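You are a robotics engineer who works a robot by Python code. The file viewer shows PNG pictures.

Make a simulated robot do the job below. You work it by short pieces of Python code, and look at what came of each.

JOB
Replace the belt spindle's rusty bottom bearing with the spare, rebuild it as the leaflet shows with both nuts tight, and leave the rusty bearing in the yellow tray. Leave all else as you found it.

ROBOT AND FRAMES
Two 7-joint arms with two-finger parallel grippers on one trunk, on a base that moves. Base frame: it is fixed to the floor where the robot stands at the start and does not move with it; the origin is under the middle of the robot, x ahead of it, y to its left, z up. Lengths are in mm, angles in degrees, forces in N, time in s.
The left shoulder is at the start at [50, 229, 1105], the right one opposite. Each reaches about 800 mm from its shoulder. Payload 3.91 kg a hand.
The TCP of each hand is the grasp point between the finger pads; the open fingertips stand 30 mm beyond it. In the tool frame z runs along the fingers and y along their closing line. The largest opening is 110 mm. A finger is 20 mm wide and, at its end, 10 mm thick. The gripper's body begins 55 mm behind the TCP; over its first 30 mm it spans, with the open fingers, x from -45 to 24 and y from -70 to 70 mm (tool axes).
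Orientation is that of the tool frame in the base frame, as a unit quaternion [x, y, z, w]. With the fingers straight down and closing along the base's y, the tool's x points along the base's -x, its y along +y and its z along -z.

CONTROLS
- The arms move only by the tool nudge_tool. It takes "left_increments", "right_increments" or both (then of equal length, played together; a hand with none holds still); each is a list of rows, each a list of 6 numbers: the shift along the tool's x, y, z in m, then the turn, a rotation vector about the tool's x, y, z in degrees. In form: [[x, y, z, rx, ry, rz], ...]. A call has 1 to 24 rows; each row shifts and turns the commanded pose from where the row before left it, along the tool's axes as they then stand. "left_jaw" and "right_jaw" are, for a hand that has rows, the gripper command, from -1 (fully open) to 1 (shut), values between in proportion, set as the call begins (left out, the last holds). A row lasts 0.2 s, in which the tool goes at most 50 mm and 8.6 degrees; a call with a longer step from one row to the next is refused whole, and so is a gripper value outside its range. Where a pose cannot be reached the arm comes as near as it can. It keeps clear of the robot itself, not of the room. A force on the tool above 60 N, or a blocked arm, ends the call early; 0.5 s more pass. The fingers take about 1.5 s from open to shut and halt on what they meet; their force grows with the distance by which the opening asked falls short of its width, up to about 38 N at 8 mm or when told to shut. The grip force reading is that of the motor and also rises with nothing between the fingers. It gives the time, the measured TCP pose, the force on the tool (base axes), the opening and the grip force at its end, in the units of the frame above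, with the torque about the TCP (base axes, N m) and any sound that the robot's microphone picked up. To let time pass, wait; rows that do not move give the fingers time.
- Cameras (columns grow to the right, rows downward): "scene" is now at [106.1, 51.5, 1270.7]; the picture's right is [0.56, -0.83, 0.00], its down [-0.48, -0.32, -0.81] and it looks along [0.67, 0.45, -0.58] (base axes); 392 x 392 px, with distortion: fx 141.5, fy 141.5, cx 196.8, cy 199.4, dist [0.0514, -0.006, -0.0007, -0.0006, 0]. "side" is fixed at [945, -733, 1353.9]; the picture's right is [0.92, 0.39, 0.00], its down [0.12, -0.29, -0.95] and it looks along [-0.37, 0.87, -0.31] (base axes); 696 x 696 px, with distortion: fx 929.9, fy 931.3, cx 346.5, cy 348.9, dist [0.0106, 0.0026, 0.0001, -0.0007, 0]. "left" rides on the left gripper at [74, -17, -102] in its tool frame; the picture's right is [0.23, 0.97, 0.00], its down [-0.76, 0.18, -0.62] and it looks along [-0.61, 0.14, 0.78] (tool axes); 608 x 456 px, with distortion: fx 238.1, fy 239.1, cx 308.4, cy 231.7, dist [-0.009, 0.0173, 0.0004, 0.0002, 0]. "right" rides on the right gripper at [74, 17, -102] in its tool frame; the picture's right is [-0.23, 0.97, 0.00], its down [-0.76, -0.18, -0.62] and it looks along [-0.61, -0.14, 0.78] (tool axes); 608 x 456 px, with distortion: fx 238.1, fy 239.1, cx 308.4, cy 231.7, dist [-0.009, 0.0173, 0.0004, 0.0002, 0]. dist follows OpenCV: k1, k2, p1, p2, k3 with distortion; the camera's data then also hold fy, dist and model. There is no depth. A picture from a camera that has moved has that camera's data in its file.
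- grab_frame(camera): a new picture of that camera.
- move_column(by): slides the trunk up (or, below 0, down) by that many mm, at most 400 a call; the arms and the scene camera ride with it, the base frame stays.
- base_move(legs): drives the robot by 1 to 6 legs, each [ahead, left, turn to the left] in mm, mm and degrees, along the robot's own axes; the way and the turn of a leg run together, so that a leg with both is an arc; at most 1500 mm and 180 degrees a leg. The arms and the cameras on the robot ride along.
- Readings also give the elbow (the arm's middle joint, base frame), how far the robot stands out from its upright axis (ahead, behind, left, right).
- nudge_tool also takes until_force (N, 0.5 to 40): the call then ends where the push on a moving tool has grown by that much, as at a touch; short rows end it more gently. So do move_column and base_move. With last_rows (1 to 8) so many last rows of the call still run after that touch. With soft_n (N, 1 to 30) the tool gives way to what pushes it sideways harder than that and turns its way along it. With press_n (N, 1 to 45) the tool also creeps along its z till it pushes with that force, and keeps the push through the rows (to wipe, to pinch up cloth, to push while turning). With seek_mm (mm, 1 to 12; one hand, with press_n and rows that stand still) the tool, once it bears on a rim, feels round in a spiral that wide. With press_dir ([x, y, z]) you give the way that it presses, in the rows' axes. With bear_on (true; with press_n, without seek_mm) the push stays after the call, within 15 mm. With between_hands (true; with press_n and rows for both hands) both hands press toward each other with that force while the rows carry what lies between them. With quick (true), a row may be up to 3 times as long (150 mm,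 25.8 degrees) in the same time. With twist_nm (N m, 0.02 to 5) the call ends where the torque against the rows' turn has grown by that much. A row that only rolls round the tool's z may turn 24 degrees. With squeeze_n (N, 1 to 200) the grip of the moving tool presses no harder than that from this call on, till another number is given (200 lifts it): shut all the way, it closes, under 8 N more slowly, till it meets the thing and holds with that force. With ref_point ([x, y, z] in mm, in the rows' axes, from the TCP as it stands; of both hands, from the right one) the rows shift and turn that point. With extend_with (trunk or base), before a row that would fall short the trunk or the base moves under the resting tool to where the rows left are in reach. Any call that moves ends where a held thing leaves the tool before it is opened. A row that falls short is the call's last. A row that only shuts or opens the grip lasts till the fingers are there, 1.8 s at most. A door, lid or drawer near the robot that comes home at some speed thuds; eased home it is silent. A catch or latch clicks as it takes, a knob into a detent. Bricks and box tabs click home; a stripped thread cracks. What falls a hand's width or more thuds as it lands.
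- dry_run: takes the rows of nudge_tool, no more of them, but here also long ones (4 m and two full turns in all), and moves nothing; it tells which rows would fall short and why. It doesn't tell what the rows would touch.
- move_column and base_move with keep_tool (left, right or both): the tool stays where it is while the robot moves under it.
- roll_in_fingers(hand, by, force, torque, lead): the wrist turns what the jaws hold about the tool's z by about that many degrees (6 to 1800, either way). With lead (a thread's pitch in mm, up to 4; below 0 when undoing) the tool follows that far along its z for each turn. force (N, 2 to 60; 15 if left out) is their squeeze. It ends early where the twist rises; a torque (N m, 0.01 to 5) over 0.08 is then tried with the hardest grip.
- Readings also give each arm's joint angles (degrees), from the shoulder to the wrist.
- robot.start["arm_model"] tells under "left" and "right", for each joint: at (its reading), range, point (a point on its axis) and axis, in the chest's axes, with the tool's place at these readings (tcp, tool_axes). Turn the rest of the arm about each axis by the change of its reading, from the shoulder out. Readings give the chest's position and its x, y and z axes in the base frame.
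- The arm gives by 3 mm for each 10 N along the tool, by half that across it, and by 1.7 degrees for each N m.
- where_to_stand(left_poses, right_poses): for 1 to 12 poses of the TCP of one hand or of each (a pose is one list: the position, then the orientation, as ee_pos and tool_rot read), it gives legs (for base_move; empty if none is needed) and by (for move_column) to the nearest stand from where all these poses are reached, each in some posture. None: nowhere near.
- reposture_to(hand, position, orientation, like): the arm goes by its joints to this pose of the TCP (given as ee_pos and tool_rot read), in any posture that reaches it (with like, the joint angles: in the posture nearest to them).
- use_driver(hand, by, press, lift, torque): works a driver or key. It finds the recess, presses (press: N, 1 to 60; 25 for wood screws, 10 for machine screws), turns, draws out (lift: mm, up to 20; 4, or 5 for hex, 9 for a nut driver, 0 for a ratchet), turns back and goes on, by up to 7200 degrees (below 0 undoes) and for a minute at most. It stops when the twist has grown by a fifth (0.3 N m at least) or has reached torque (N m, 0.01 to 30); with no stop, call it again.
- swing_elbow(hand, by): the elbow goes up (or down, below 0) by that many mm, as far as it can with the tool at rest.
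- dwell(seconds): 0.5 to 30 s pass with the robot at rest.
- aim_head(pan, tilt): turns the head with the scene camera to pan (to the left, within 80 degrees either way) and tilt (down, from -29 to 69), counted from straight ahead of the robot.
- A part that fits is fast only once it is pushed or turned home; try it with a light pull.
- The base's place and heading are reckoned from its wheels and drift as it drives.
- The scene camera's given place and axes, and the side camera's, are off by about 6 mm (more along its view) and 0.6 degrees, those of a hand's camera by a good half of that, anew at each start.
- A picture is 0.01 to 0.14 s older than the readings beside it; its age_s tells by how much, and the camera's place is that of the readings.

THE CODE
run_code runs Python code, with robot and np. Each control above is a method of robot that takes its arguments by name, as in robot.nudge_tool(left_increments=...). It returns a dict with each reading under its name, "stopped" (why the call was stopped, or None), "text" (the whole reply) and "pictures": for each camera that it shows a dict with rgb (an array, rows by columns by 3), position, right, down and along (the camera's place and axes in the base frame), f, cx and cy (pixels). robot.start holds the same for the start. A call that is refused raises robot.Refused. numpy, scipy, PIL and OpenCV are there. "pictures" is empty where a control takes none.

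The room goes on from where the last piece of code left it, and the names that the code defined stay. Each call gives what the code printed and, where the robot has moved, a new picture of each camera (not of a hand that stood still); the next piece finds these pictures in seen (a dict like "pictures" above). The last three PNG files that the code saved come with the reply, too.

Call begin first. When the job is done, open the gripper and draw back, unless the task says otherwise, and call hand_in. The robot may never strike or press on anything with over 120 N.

Request:
begin()

```text
The code runs in /workdir/runs/start0.
t: 0.0
left_ee_pos: [350.7, 440.6, 1022.5]
left_tool_rot: [0.0, 1.0, 0.0, -0.001]
left_ft_force: [0.6, -0.4, -1.2]
left_ft_torque: [-0.03, -0.03, 0.02]
left_gripper_width: 110.1
left_grip_force: 0.1
left_joint angles: [3.6, 104.3, 6.2, 109.7, 106.8, -94.3, 20.7]
left_elbow: [67.2, 530.6, 1183.0]
right_ee_pos: [351.3, 18.1, 1089.5]
right_tool_rot: [0.001, 1.0, 0.0, 0.0]
right_ft_force: [0.3, 1.1, 0.4]
right_ft_torque: [0.03, -0.03, 0.05]
right_gripper_width: 109.9
right_grip_force: 0.0
right_joint angles: [110.3, 12.0, -79.3, 98.7, -67.7, 100.9, -89.2]
right_elbow: [334.9, -273.3, 1214.6]
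trunk travel left (down, up): [-325.0, 178.0]
robot x, y, heading: [-0.3, -4.4, -0.1]
stands out: [408.0, 295.0, 594.0, 328.0]
chest position: [-0.4, -0.2, 1104.5]
chest axes: [[1.0, 0.0, 0.0], [0.0, 1.0, 0.0], [0.0, 0.0, 1.0]]
head pan, tilt: [33.8, 35.7]
at 0 s; pictures: scene, right, left, side
```

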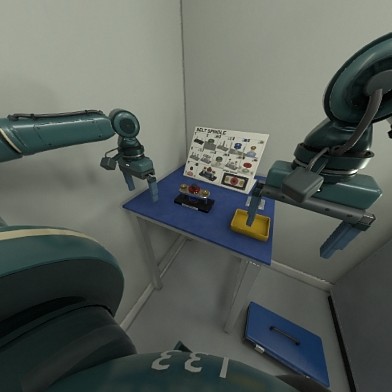

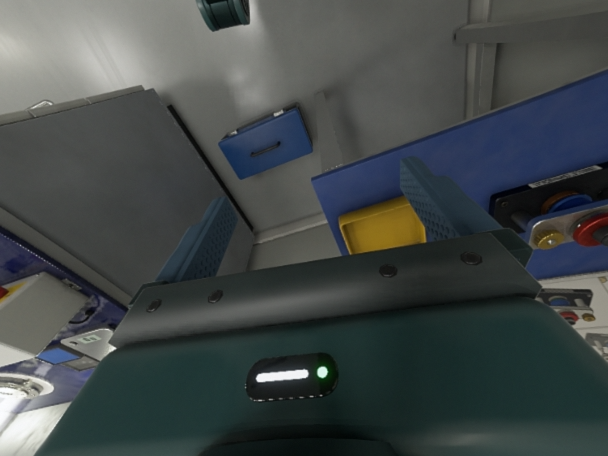

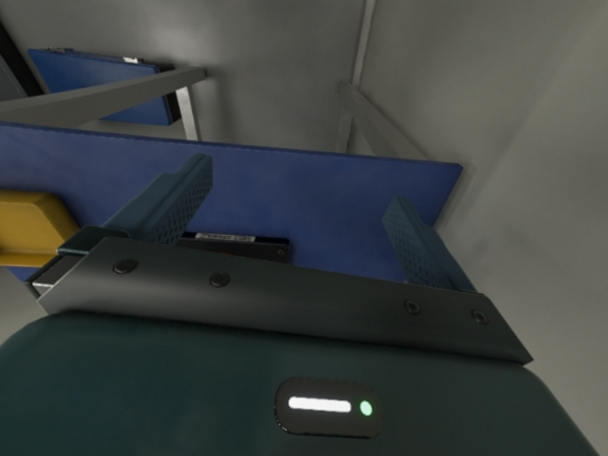

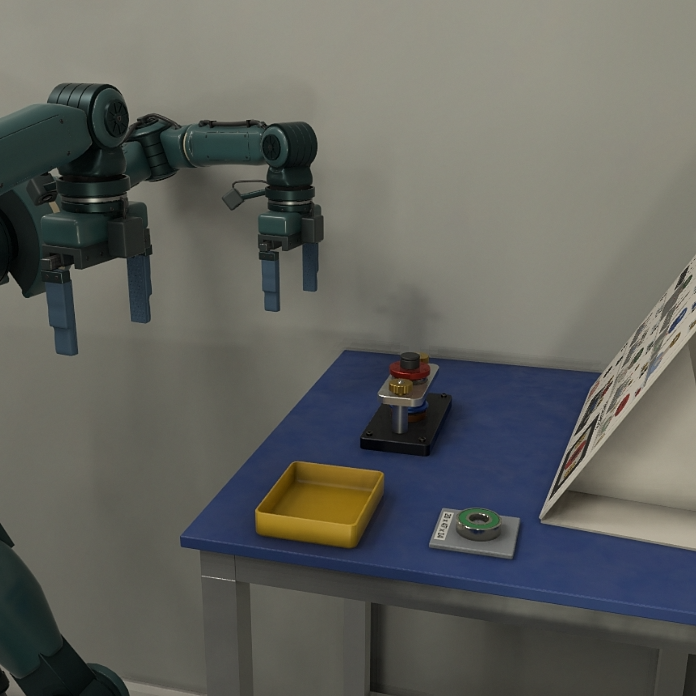

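```python
import pprint, cv2
from PIL import Image
print(robot.start.keys())
for k,v in robot.start['pictures'].items():
    print(k,{a:(b if a!='rgb' else b.shape) for a,b in v.items()})
pprint.pprint(robot.start['arm_model'])
print([m for m in dir(robot) if not m.startswith('_')])
def crop(img,box,s,name):
    x0,y0,x1,y1=box
    im=Image.fromarray(img[y0:y1,x0:x1]).resize((int((x1-x0)*s),int((y1-y0)*s)),Image.LANCZOS); im.save(name)
P=robot.start['pictures']
crop(P['side']['rgb'],(330,320,490,480),6,'a.png')
crop(P['scene']['rgb'],(160,110,290,250),7,'b.png')
```

```text
dict_keys(['stopped', 'text', 't', 'left_ee_pos', 'left_tool_rot', 'left_ft_force', 'left_ft_torque', 'left_gripper_width', 'left_grip_force', 'left_joint angles', 'left_elbow', 'right_ee_pos', 'right_tool_rot', 'right_ft_force', 'right_ft_torque', 'right_gripper_width', 'right_grip_force', 'right_joint angles', 'right_elbow', 'trunk travel left (down, up)', 'robot x, y, heading', 'stands out', 'chest position', 'chest axes', 'head pan, tilt', 'pictures', 'arm_model'])
scene {'position': array([ 106.1,   51.5, 1270.7]), 'right': array([ 0.5565, -0.8309,  0.    ]), 'down': array([-0.4846, -0.3245, -0.8123]), 'along': array([ 0.6749,  0.452 , -0.5832]), 'f': 141.5, 'cx': 196.8, 'cy': 199.4, 'fy': 141.5, 'dist': array([ 0.0514, -0.006 , -0.0007, -0.0006,  0.    ]), 'model': 'radial', 'age_s': 0.104, 'rgb': (392, 392, 3)}
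right {'position': array([ 276.7,   36.6, 1192.1]), 'right': array([0.2279, 0.9736, 0.0025]), 'down': array([ 0.761 , -0.1797,  0.6234]), 'along': array([ 0.6074, -0.1401, -0.7819]), 'f': 238.1, 'cx': 308.4, 'cy': 231.7, 'fy': 239.1, 'dist': array([-0.009 ,  0.0173,  0.0004,  0.0002,  0.    ]), 'model': 'radial', 'age_s': 0.127, 'rgb': (456, 608, 3)}
left {'position': array([ 275.6,  424.6, 1124.4]), 'right': array([-2.273e-01,  9.738e-01,  2.000e-04]), 'down': array([0.7616, 0.1776, 0.6232]), 'along': array([ 0.6069,  0.1418, -0.7821]), 'f': 238.1, 'cx': 308.4, 'cy': 231.7, 'fy': 239.1, 'dist': array([-0.009 ,  0.0173,  0.0004,  0.0002,  0.    ]), 'model': 'radial', 'age_s': 0.132, 'rgb': (456, 608, 3)}
side {'position': array([ 945. , -733. , 1353.9]), 'right': array([0.9196, 0.3929, 0.    ]), 'down': array([ 0.1222, -0.286 , -0.9504]), 'along': array([-0.3734,  0.874 , -0.311 ]), 'f': 929.9, 'cx': 346.5, 'cy': 348.9, 'fy': 931.3, 'dist': array([ 0.0106,  0.0026,  0.0001, -0.0007,  0.    ]), 'model': 'radial', 'age_s': 0.104, 'rgb': (696, 696, 3)}
{'left': {'at': [3.58, 104.28, 6.24, 109.7, 106.79, -94.26, 20.67],
          'axis': [[0.0, -1.0, 0.0],
                   [0.998, 0.0, 0.0625],
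                   [0.0154, -0.9691, -0.2462],
                   [0.1686, 0.2452, -0.9547],
                   [-0.9331, 0.3519, -0.0744],
                   [-0.3528, -0.9357, -0.0001],
                   [-0.0001, -0.0001, 1.0]],
          'point': [[50.0, 164.6, 0.0],
                    [50.0, 229.0, 0.0],
                    [48.6, 319.1, 22.9],
                    [64.9, 528.9, 79.7],
                    [160.9, 513.2, 92.6],
                    [351.2, 441.4, 107.7],
                    [351.2, 441.4, 52.7]],
          'range': [[-66.0, 170.0],
                    [-23.0, 147.0],
                    [-147.0, 147.0],
                    [2.0, 144.0],
                    [-164.0, 164.0],
                    [-115.0, 115.0],
                    [-172.0, 172.0]],
          'slides': [False, False, False, False, False, False, False],
          'tcp': [351.2, 441.4, -82.3],
          'tool_axes': [[-1.0, -0.0001, -0.0001],
                        [-0.0001, 1.0, 0.0001],
                        [0.0001, 0.0001, -1.0]]},
 'right': {'at': [110.27, 11.97, -79.34, 98.68, -67.72, 100.93, -89.2],
           'axis': [[0.0, -1.0, 0.0],
                    [0.3464, 0.0, -0.9381],
                    [0.9177, -0.2074, 0.3388],
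                    [-0.3764, -0.1809, 0.9086],
                    [-0.0128, 0.9817, 0.1902],
                    [-0.9999, -0.0131, 0.0004],
                    [-0.0004, 0.0005, -1.0]],
           'point': [[50.0, -164.6, 0.0],
                     [50.0, -229.0, 0.0],
                     [135.3, -248.3, 31.5],
                     [337.0, -274.1, 109.9],
                     [354.3, -181.0, 135.6],
                     [351.7, 19.2, 174.4],
                     [351.7, 19.3, 119.4]],
           'range': [[-66.0, 170.0],
                     [-23.0, 147.0],
                     [-147.0, 147.0],
                     [2.0, 144.0],
                     [-164.0, 164.0],
                     [-115.0, 115.0],
                     [-172.0, 172.0]],
           'slides': [False, False, False, False, False, False, False],
           'tcp': [351.6, 19.3, -15.6],
           'tool_axes': [[-1.0, 0.0009, 0.0004],
                         [0.0009, 1.0, 0.0005],
                         [-0.0004, 0.0005, -1.0]]}}
['Refused', 'start']
at 0 s; pictures: a.png, b.png
```

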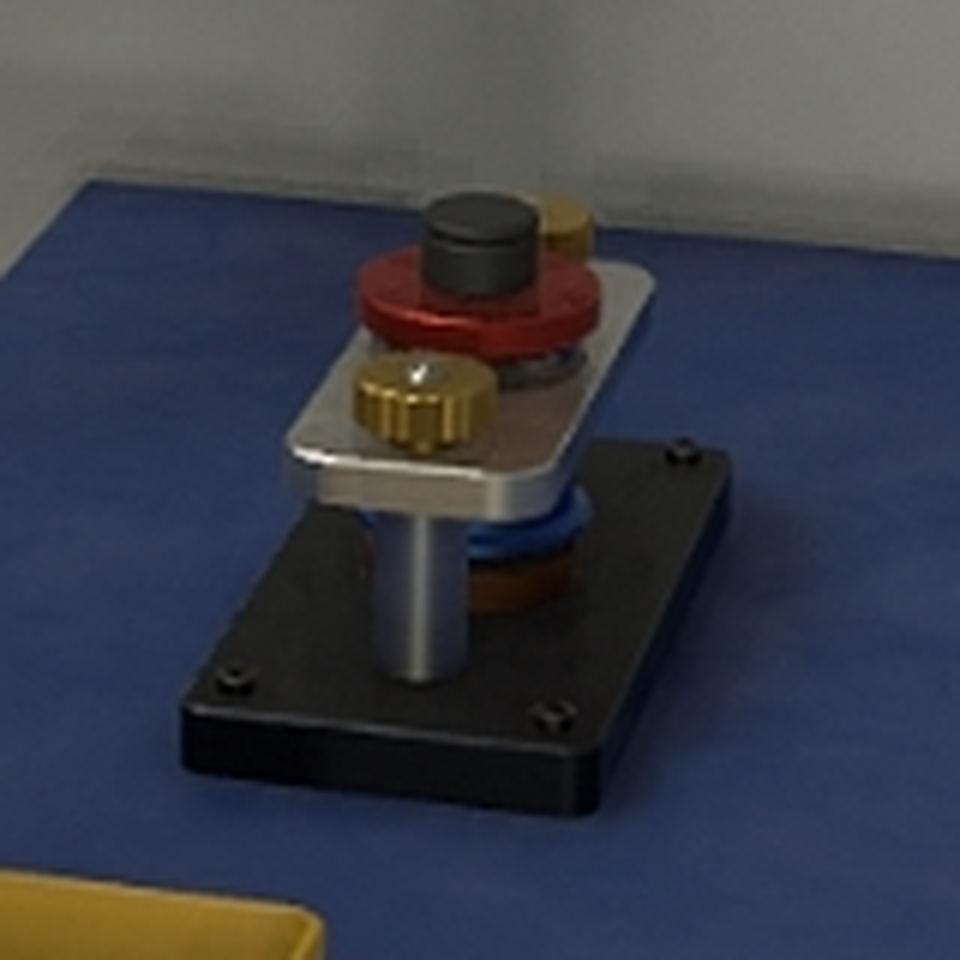

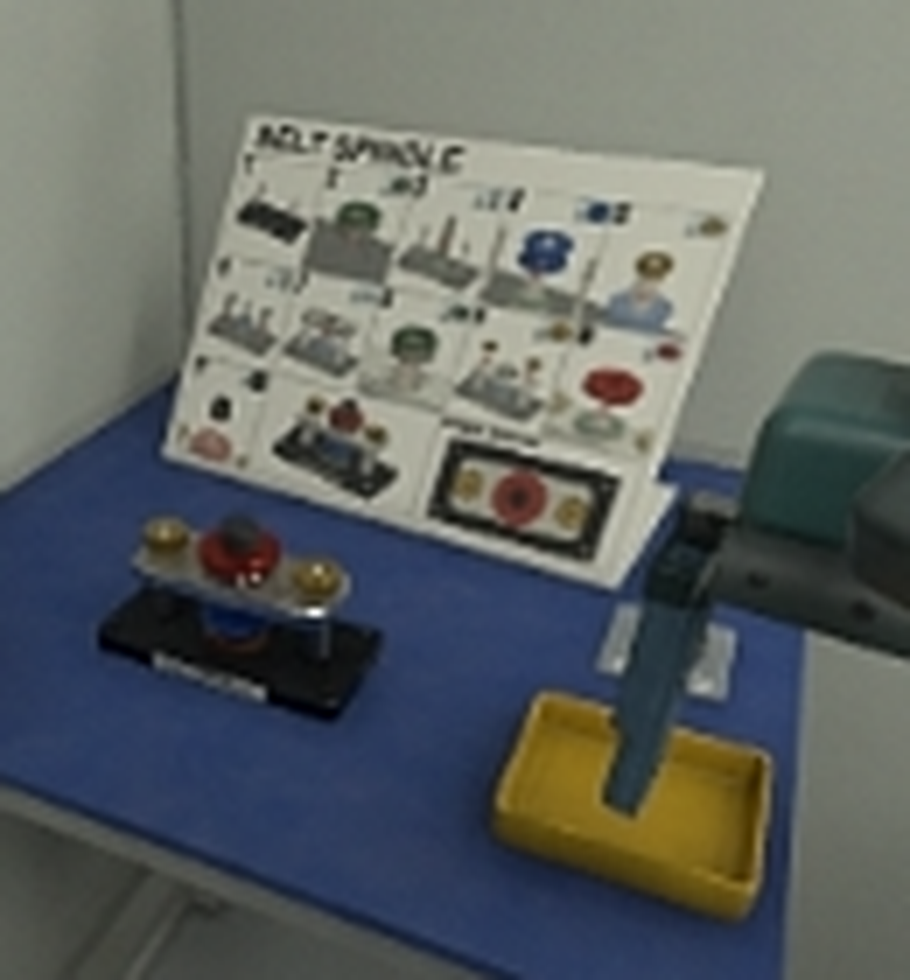

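```python
from scipy.spatial.transform import Rotation as Rot
import time
def Kd(c):
    K=np.array([[c['f'],0,c['cx']],[0,c.get('fy',c['f']),c['cy']],[0,0,1.]]); return K,np.array(c['dist'],float)
def camR(c):
    M=np.array([c['right'],c['down'],c['along']],float).T
    U,_,Vt=np.linalg.svd(M); return U@Vt
def ray(c,uv):
    K,d=Kd(c); p=cv2.undistortPointsIter(np.array([[uv]],float),K,d,None,None,(3,100,1e-9))[0,0]
    v=camR(c)@np.array([p[0],p[1],1]); return np.array(c['position'],float),v/np.linalg.norm(v)
def proj(c,X):
    K,d=Kd(c); X=np.atleast_2d(np.array(X,float)); Xc=(X-c['position'])@camR(c)
    return cv2.projectPoints(Xc,np.zeros(3),np.zeros(3),K,d)[0][:,0]
def onz(c,uv,z):
    o,v=ray(c,uv); return o+v*(z-o[2])/v[2]
def tri(*obs):
    A=np.zeros((3,3));b=np.zeros(3);rs=[]
    for c,uv in obs:
        o,v=ray(c,uv);M=np.eye(3)-np.outer(v,v);A+=M;b+=M@o;rs.append((o,M))
    X=np.linalg.solve(A,b); return X.round(1),[round(float(np.linalg.norm(M@(X-o))),1) for o,M in rs]
np.set_printoptions(suppress=True,precision=2,linewidth=150)
S=P['side'];H=P['scene']
def sa(u,v): return (330+u/6-.5,320+v/6-.5)
def sb(u,v): return (160+u/7-.5,110+v/7-.5)
print('cap top',tri((S,sa(480,215)),(H,sb(240,528))))
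print('near nut',tri((S,sa(422,375)),(H,sb(318,573))))
print('base corner top',tri((S,sa(183,708)),(H,sb(338,705))))
print('table near corner',tri((S,(181,537)),(H,(271,264))))
print('table far corner',tri((S,(345,350)),(H,(122,206))))
print('leaflet bottom right',tri((S,(541,518)),(H,sb(615,588))))
print('tray corner',tri((S,(256,510)),(H,sb(752,885))))
```

```text
cap top (array([560.6, 373.3, 957.5]), [5.4, 5.4])
near nut (array([567.1, 318.2, 939.5]), [5.5, 5.5])
base corner top (array([529.3, 278. , 874.1]), [3.8, 3.8])
table near corner (array([436.4,   1.6, 855.5]), [4.3, 4.3])
table far corner (array([352.4, 640.3, 857.2]), [5.8, 5.8])
leaflet bottom right (array([781.8, 182.4, 859.5]), [4.8, 4.8])
tray corner (array([510.3,  35.6, 886.3]), [3.3, 3.3])
at 0 s; pictures: none, as the robot has not moved
```

```python
last=dict(robot.start)
def upd(r):
    global last
    for k,v in r.items():
        if k!='pictures': last[k]=v
    return r
def pose(h): return np.array(last[h+'_ee_pos'],float),Rot.from_quat(last[h+'_tool_rot'])
RD=Rot.from_quat([0,1,0,0])
def ori(yaw=0,pitch=0,roll=0):
    # fingers down; pitch>0: fingers point forward ; yaw about base z
    return Rot.from_euler('z',yaw,degrees=True)*Rot.from_euler('y',-pitch,degrees=True)*Rot.from_euler('x',roll,degrees=True)*RD
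def mkrows(p0,R0,p1,R1,step=30,astep=7,n=None):
    p1=np.array(p1,float); rv=(R0.inv()*R1).as_rotvec()
    if n is None: n=max(1,int(np.ceil(max(np.linalg.norm(p1-p0)/step,np.degrees(np.linalg.norm(rv))/astep))))
    rows=[];R=R0
    for i in range(n):
        rows.append(list(R.inv().apply((p1-p0)/n)/1000)+list(np.degrees(rv/n)))
        R=R*Rot.from_rotvec(rv/n)
    return [[float(x) for x in r] for r in rows]
def show(h,r=None):
    p,R=pose(h); z=R.apply([0,0,1]); y=R.apply([0,1,0])
    print(h,'t',last['t'],'p',p,'z',z.round(3).tolist(),'yaw %.1f'%np.degrees(np.arctan2(-y[0],y[1])),'F',last[h+'_ft_force'],'T',last[h+'_ft_torque'],'w',last[h+'_gripper_width'],'g',last[h+'_grip_force'],'stop:',last.get('stopped'))
def nud(h,rows,jaw=None,**kw):
    a={h+'_increments':rows}
    if jaw is not None: a[h+'_jaw']=float(jaw)
    r=upd(robot.nudge_tool(**a,**kw)); return r
def go(h,p,R=None,step=30,astep=7,jaw=None,quiet=False,**kw):
    p0,R0=pose(h)
    if R is None: R=R0
    rows=mkrows(p0,R0,p,R,step,astep)
    for i in range(0,len(rows),24):
        r=nud(h,rows[i:i+24],jaw,**kw)
        if r['stopped']: break
    if not quiet: show(h)
    return r
def dry(h,p,R,p0=None,R0=None):
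    a,b=pose(h)
    rows=mkrows(a,b,p,R,n=12)
    r=robot.dry_run(**{h+'_increments':rows}); print(r['text'])
def jw(w): return 1-2*w/110.
def grab(c):
    r=robot.grab_frame(camera=c); return r['pictures'][c]
bl=onz(H,sb(162,457),859);print(bl)
print(onz(H,sb(615,588),859))
print(onz(S,(480,517),875), onz(S,(320,505),860))
dry('left',[690,400,1120],ori(7,50))
```

```text
[760.94 601.86 859.  ]
[774.71 179.07 859.  ]
[727.27 139.26 875.  ] [546.82 122.87 860.  ]
every row is in reach
at 0 s; pictures: scene, side
```

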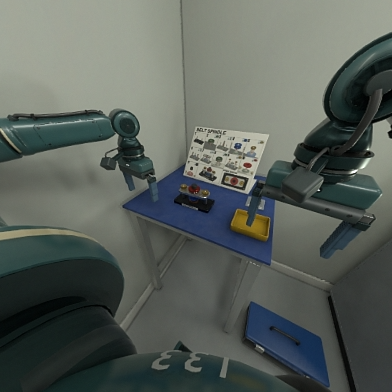

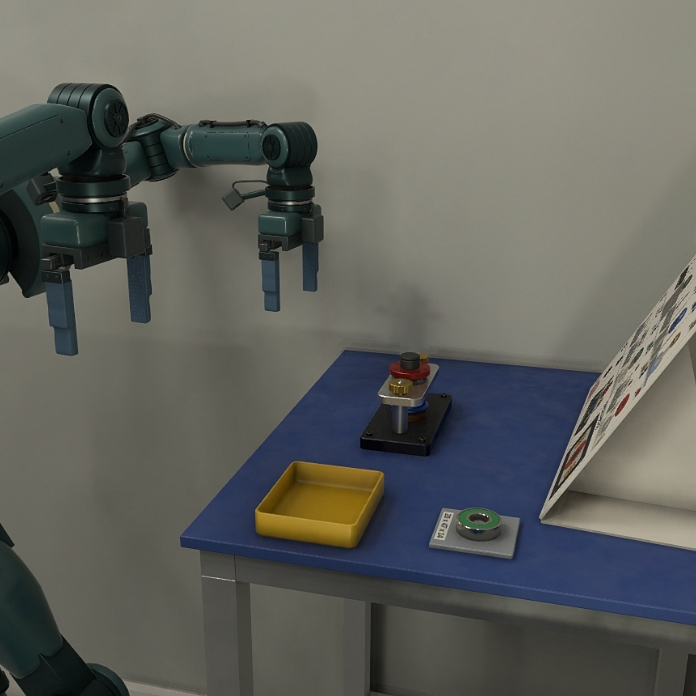

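```python
go('left',[420,420,1110],ori(3,15)); print(last['left_elbow'],last['stands out'])
go('left',[700,390,1110],ori(5,42)); print(last['left_elbow'],last['stands out'],last['left_joint angles'])
c=grab('left'); Image.fromarray(c['rgb'][::-1,::-1][200:]).resize((1520,640),Image.LANCZOS).save('a.png')
```

```text
left t 1.4 p [ 418.3  420.8 1110.3] z [0.259, 0.017, -0.966] yaw 3.1 F [-0.7, 0.1, 0.5] T [0.01, -0.02, 0.06] w 110.1 g 0.1 stop: None
[84.4, 504.3, 1247.5] [448.0, 295.0, 572.0, 327.0]
left t 3.9 p [ 703.3  390.9 1110.9] z [0.668, 0.056, -0.742] yaw 4.8 F [-0.3, 0.1, -0.2] T [0.04, 0.0, 0.0] w 110.1 g 0.2 stop: None
[274.7, 389.6, 1244.5] [736.0, 295.0, 462.0, 327.0] [-55.2, 146.2, 42.0, 51.6, 119.2, -47.8, 13.5]
at 4 s; pictures: scene, left, side, a.png
```

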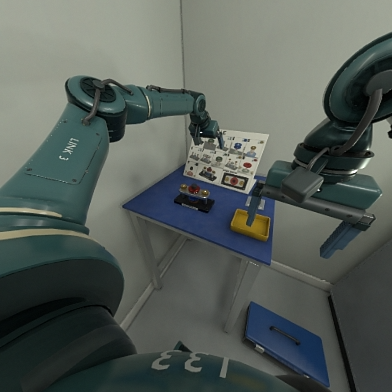

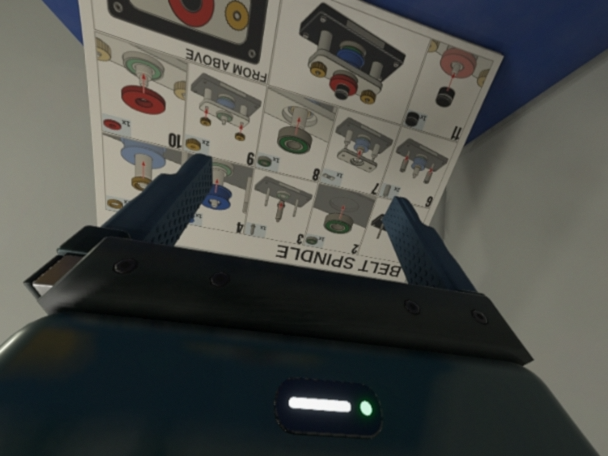

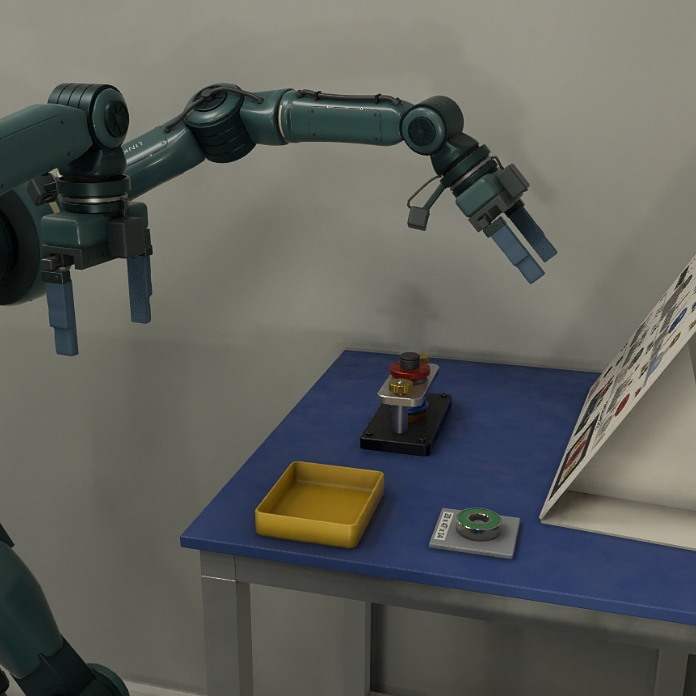

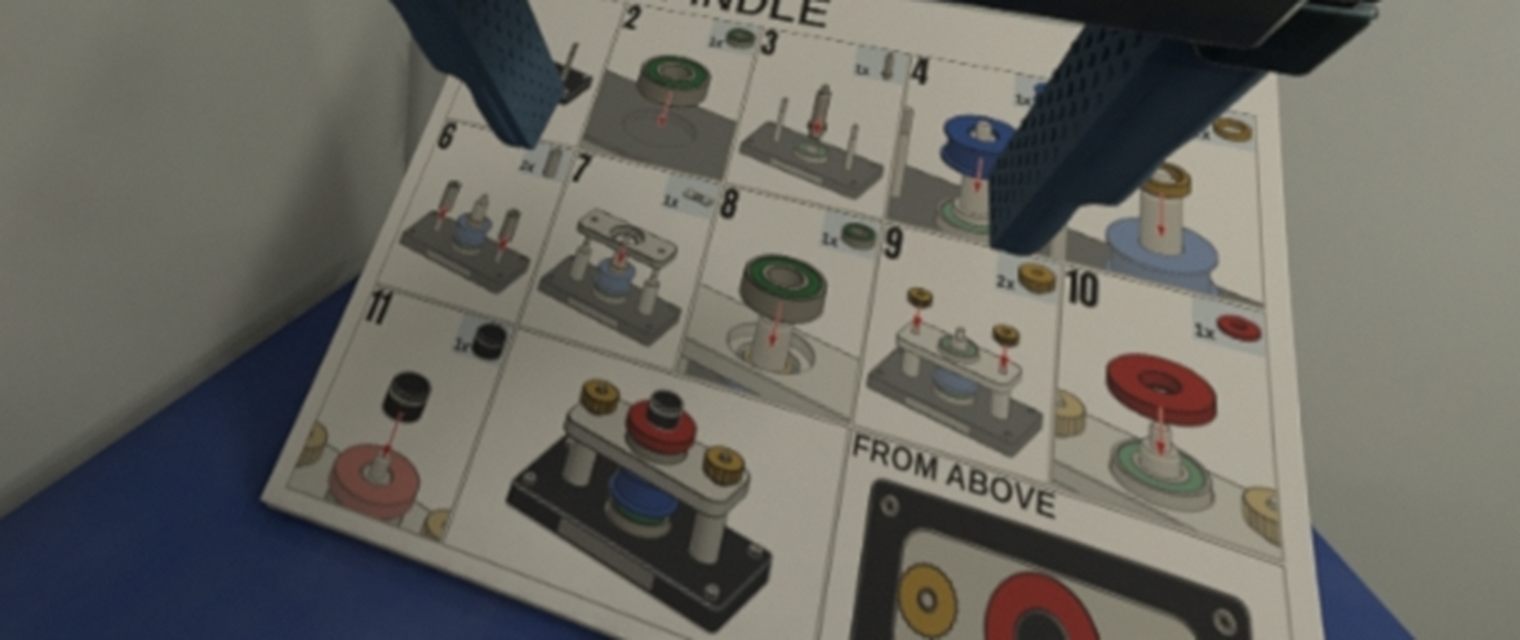

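```python
L1=c
print('BL',tri((L1,(503,55)),(H,sb(162,457))))
print('TL?',tri((L1,(96,212)),(H,sb(765,170))))
print('red10',tri((L1,(143,99)),(H,sb(612,385))))
print('brg8',tri((L1,(294,140)),(H,sb(412,343))))
print('brg2',tri((L1,(338,223)),(H,sb(357,215))))
print('cap11',tri((L1,(445,97)),(H,sb(220,408))))
print('redabove',tri((L1,(192,5)),(H,sb(520,498))))
```

```text
BL (array([765.3, 602.9, 855.9]), [2.3, 2.3])
TL? (array([ 919.4,  179.3, 1111.6]), [9.8, 9.8])
red10 (array([841.3, 229.2, 986. ]), [1.3, 1.3])
brg8 (array([828. , 387.5, 991. ]), [1.4, 1.4])
brg2 (array([ 863.1,  464.4, 1068. ]), [1.5, 1.5])
cap11 (array([789.2, 550.9, 909.1]), [2.3, 2.3])
redabove (array([800.2, 267.9, 900.4]), [3.6, 3.6])
at 4 s; pictures: none, as the robot has not moved
```

```python
pts=np.array([[765.3,602.9,855.9],[841.3,229.2,986],[828,387.5,991],[863.1,464.4,1068],[789.2,550.9,909.1],[800.2,267.9,900.4]])
lc=pts.mean(0); n=np.linalg.svd(pts-lc)[2][2]; n*=-np.sign(n[0]); lu=np.cross([0,0,1],n); lu/=np.linalg.norm(lu); lv=np.cross(n,lu); print(lc,n,lu,lv)
def rect(c,o,u,v,w,h,s,name=None):
    a,b=np.meshgrid((np.arange(int(w*s))/s-w/2),(h/2-np.arange(int(h*s))/s))
    X=np.array(o)+a[...,None]*np.array(u)+b[...,None]*np.array(v)
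    uv=proj(c,X.reshape(-1,3)).reshape(a.shape+(2,)).astype(np.float32)
    im=cv2.remap(c['rgb'],uv[...,0],uv[...,1],cv2.INTER_CUBIC)
    if name: Image.fromarray(im).save(name)
    return im
go('left',[780,470,1090],ori(2,58)); c1=grab('left')
rect(c1,lc+lv*60-lu*90,lu,lv,280,200,5,'a.png')
go('left',[785,300,1090],ori(2,58)); c2=grab('left')
rect(c2,lc+lv*60+lu*100,lu,lv,280,200,5,'b.png')
print(last['left_elbow'],last['stands out'],last['left_joint angles'])
```

```text
[814.52 417.13 951.73] [-0.92 -0.05  0.39] [ 0.05 -1.    0.  ] [0.39 0.02 0.92]
left t 4.9 p [ 745.2  436.  1099.6] z [0.779, 0.044, -0.625] yaw 3.4 F [-0.1, 0.4, -0.3] T [-0.04, 0.03, -0.01] w 110.1 g 0.0 stop: None
left t 5.6 p [ 751.   409.5 1096.6] z [0.797, 0.042, -0.602] yaw 3.1 F [-1.0, 0.0, 0.2] T [-0.05, -0.03, 0.01] w 110.1 g 0.1 stop: None
[300.2, 386.0, 1203.3] [785.0, 295.0, 479.0, 327.0] [-66.6, 146.5, 52.3, 40.6, 115.9, -37.1, 6.2]
at 6 s; pictures: scene, left, side, a.png, b.png
```

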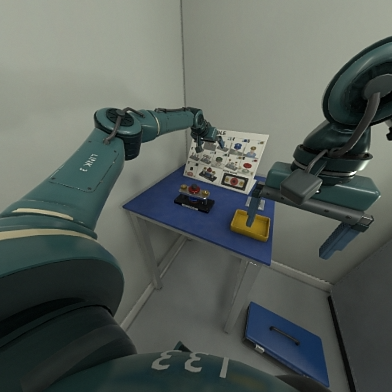

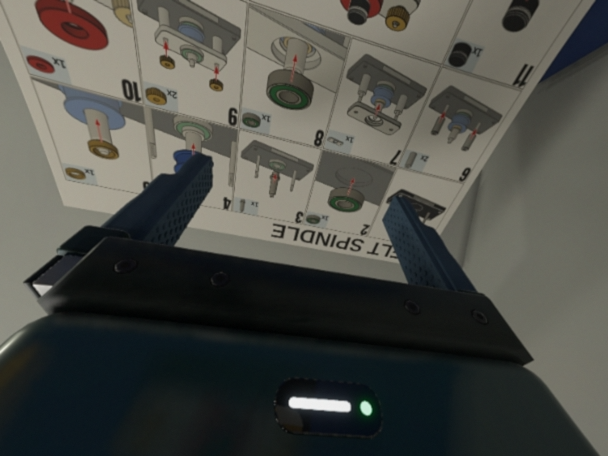

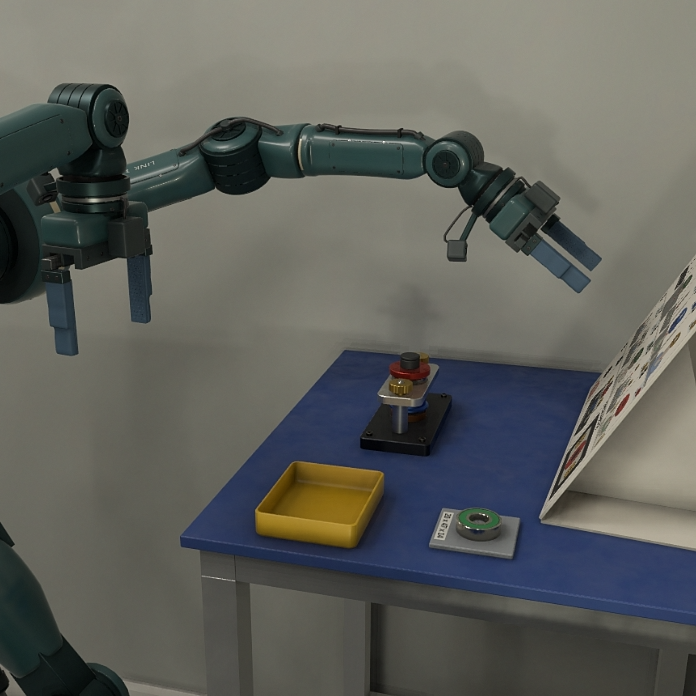

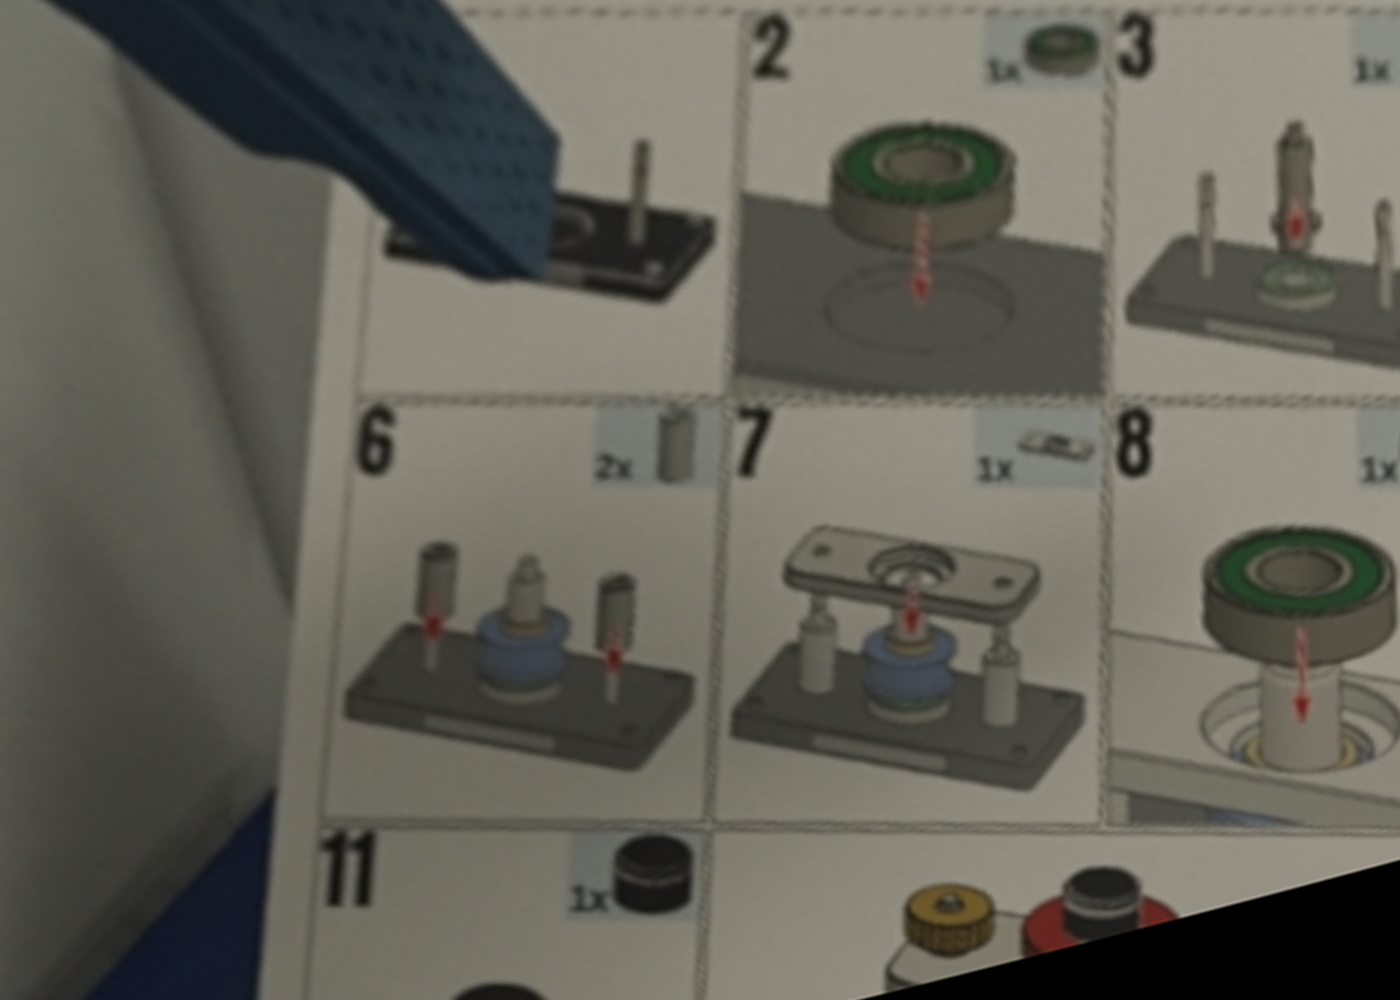

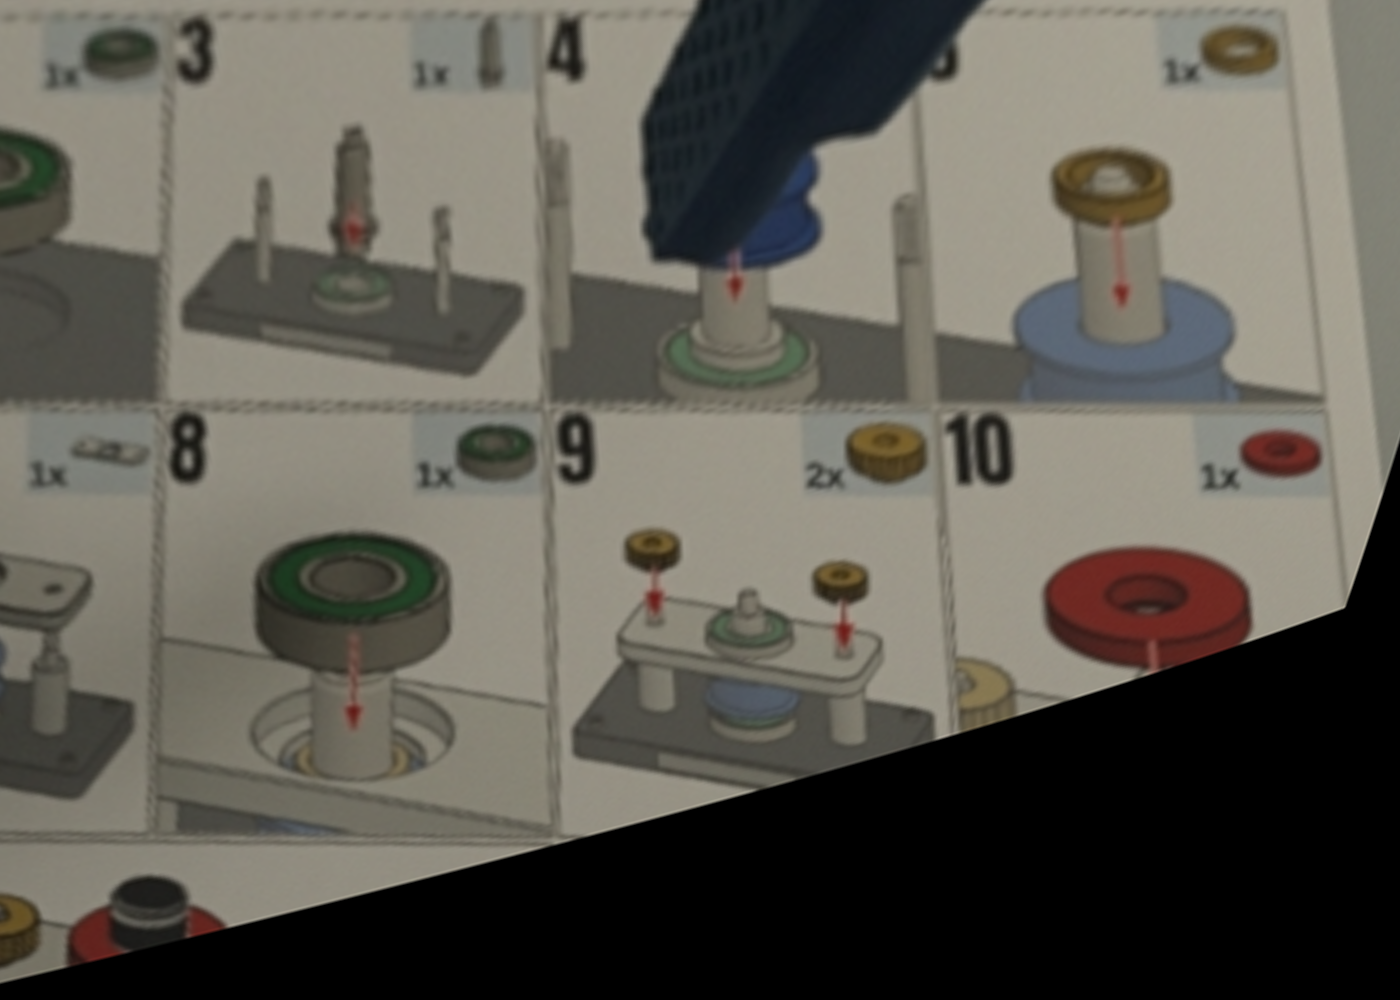

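```python
print(last['text'])
go('left',[600,390,1120],ori(3,25))
go('left',[480,390,1110],ori(3,0)); print(last['left_elbow'],last['left_joint angles'])
c=grab('left'); L2=c
upd(robot.aim_head(pan=20,tilt=65)); H2=grab('scene'); Image.fromarray(H2['rgb']).resize((1176,1176),Image.LANCZOS).save('a.png')
upd(robot.aim_head(pan=70,tilt=45)); H3=grab('scene'); Image.fromarray(H3['rgb']).resize((1176,1176),Image.LANCZOS).save('b.png')
```

```text
t: 5.6
left_ee_pos: [751.0, 409.5, 1096.6]
left_tool_rot: [-0.025, 0.895, 0.011, 0.446]
left_ft_force: [-1.0, 0.0, 0.2]
left_ft_torque: [-0.05, -0.03, 0.01]
left_gripper_width: 110.1
left_grip_force: 0.1
left_joint angles: [-66.6, 146.5, 52.3, 40.6, 115.9, -37.1, 6.2]
left_elbow: [300.2, 386.0, 1203.3]
left hand out of reach, approached as far as the arm can: row 2 (row 2: joint 1, 2 at its end (1 is at the shoulder); short by 28.0 mm and 1.0 degrees)
right_ee_pos: [351.3, 18.3, 1089.4]
right_tool_rot: [0.0, 1.0, 0.0, 0.0]
right_ft_force: [-0.8, -0.4, 1.1]
right_ft_torque: [0.01, 0.03, 0.01]
right_gripper_width: 109.9
right_grip_force: 0.0
right_joint angles: [110.1, 12.0, -79.5, 98.9, -67.9, 100.7, -89.1]
right_elbow: [335.7, -274.1, 1215.5]
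left joints allow a turn about the tool's z of: [170.0, -160.0]
trunk travel left (down, up): [-325.0, 178.0]
robot x, y, heading: [-0.3, -4.4, -0.1]
stands out: [785.0, 295.0, 479.0, 327.0]
chest position: [0.7, -0.1, 1108.8]
chest axes: [[1.0, 0.0001, 0.0], [-0.0001, 1.0, -0.0001], [0.0, 0.0001, 1.0]]
head pan, tilt: [33.8, 35.7]
left t 7.2 p [ 601.4  390.3 1122.1] z [0.42, 0.021, -0.907] yaw 2.9 F [-0.2, -1.0, -0.4] T [-0.03, 0.01, -0.02] w 110.1 g 0.2 stop: None
left t 8.6 p [ 479.8  387.  1110.4] z [0.002, 0.002, -1.0] yaw 3.0 F [0.9, -0.3, 0.5] T [0.0, 0.03, -0.04] w 110.1 g 0.1 stop: None
[184.8, 451.9, 1273.0] [-35.3, 131.4, 39.8, 79.1, 122.6, -92.8, 18.8]
at 11 s; pictures: scene, left, side, a.png, b.png
```

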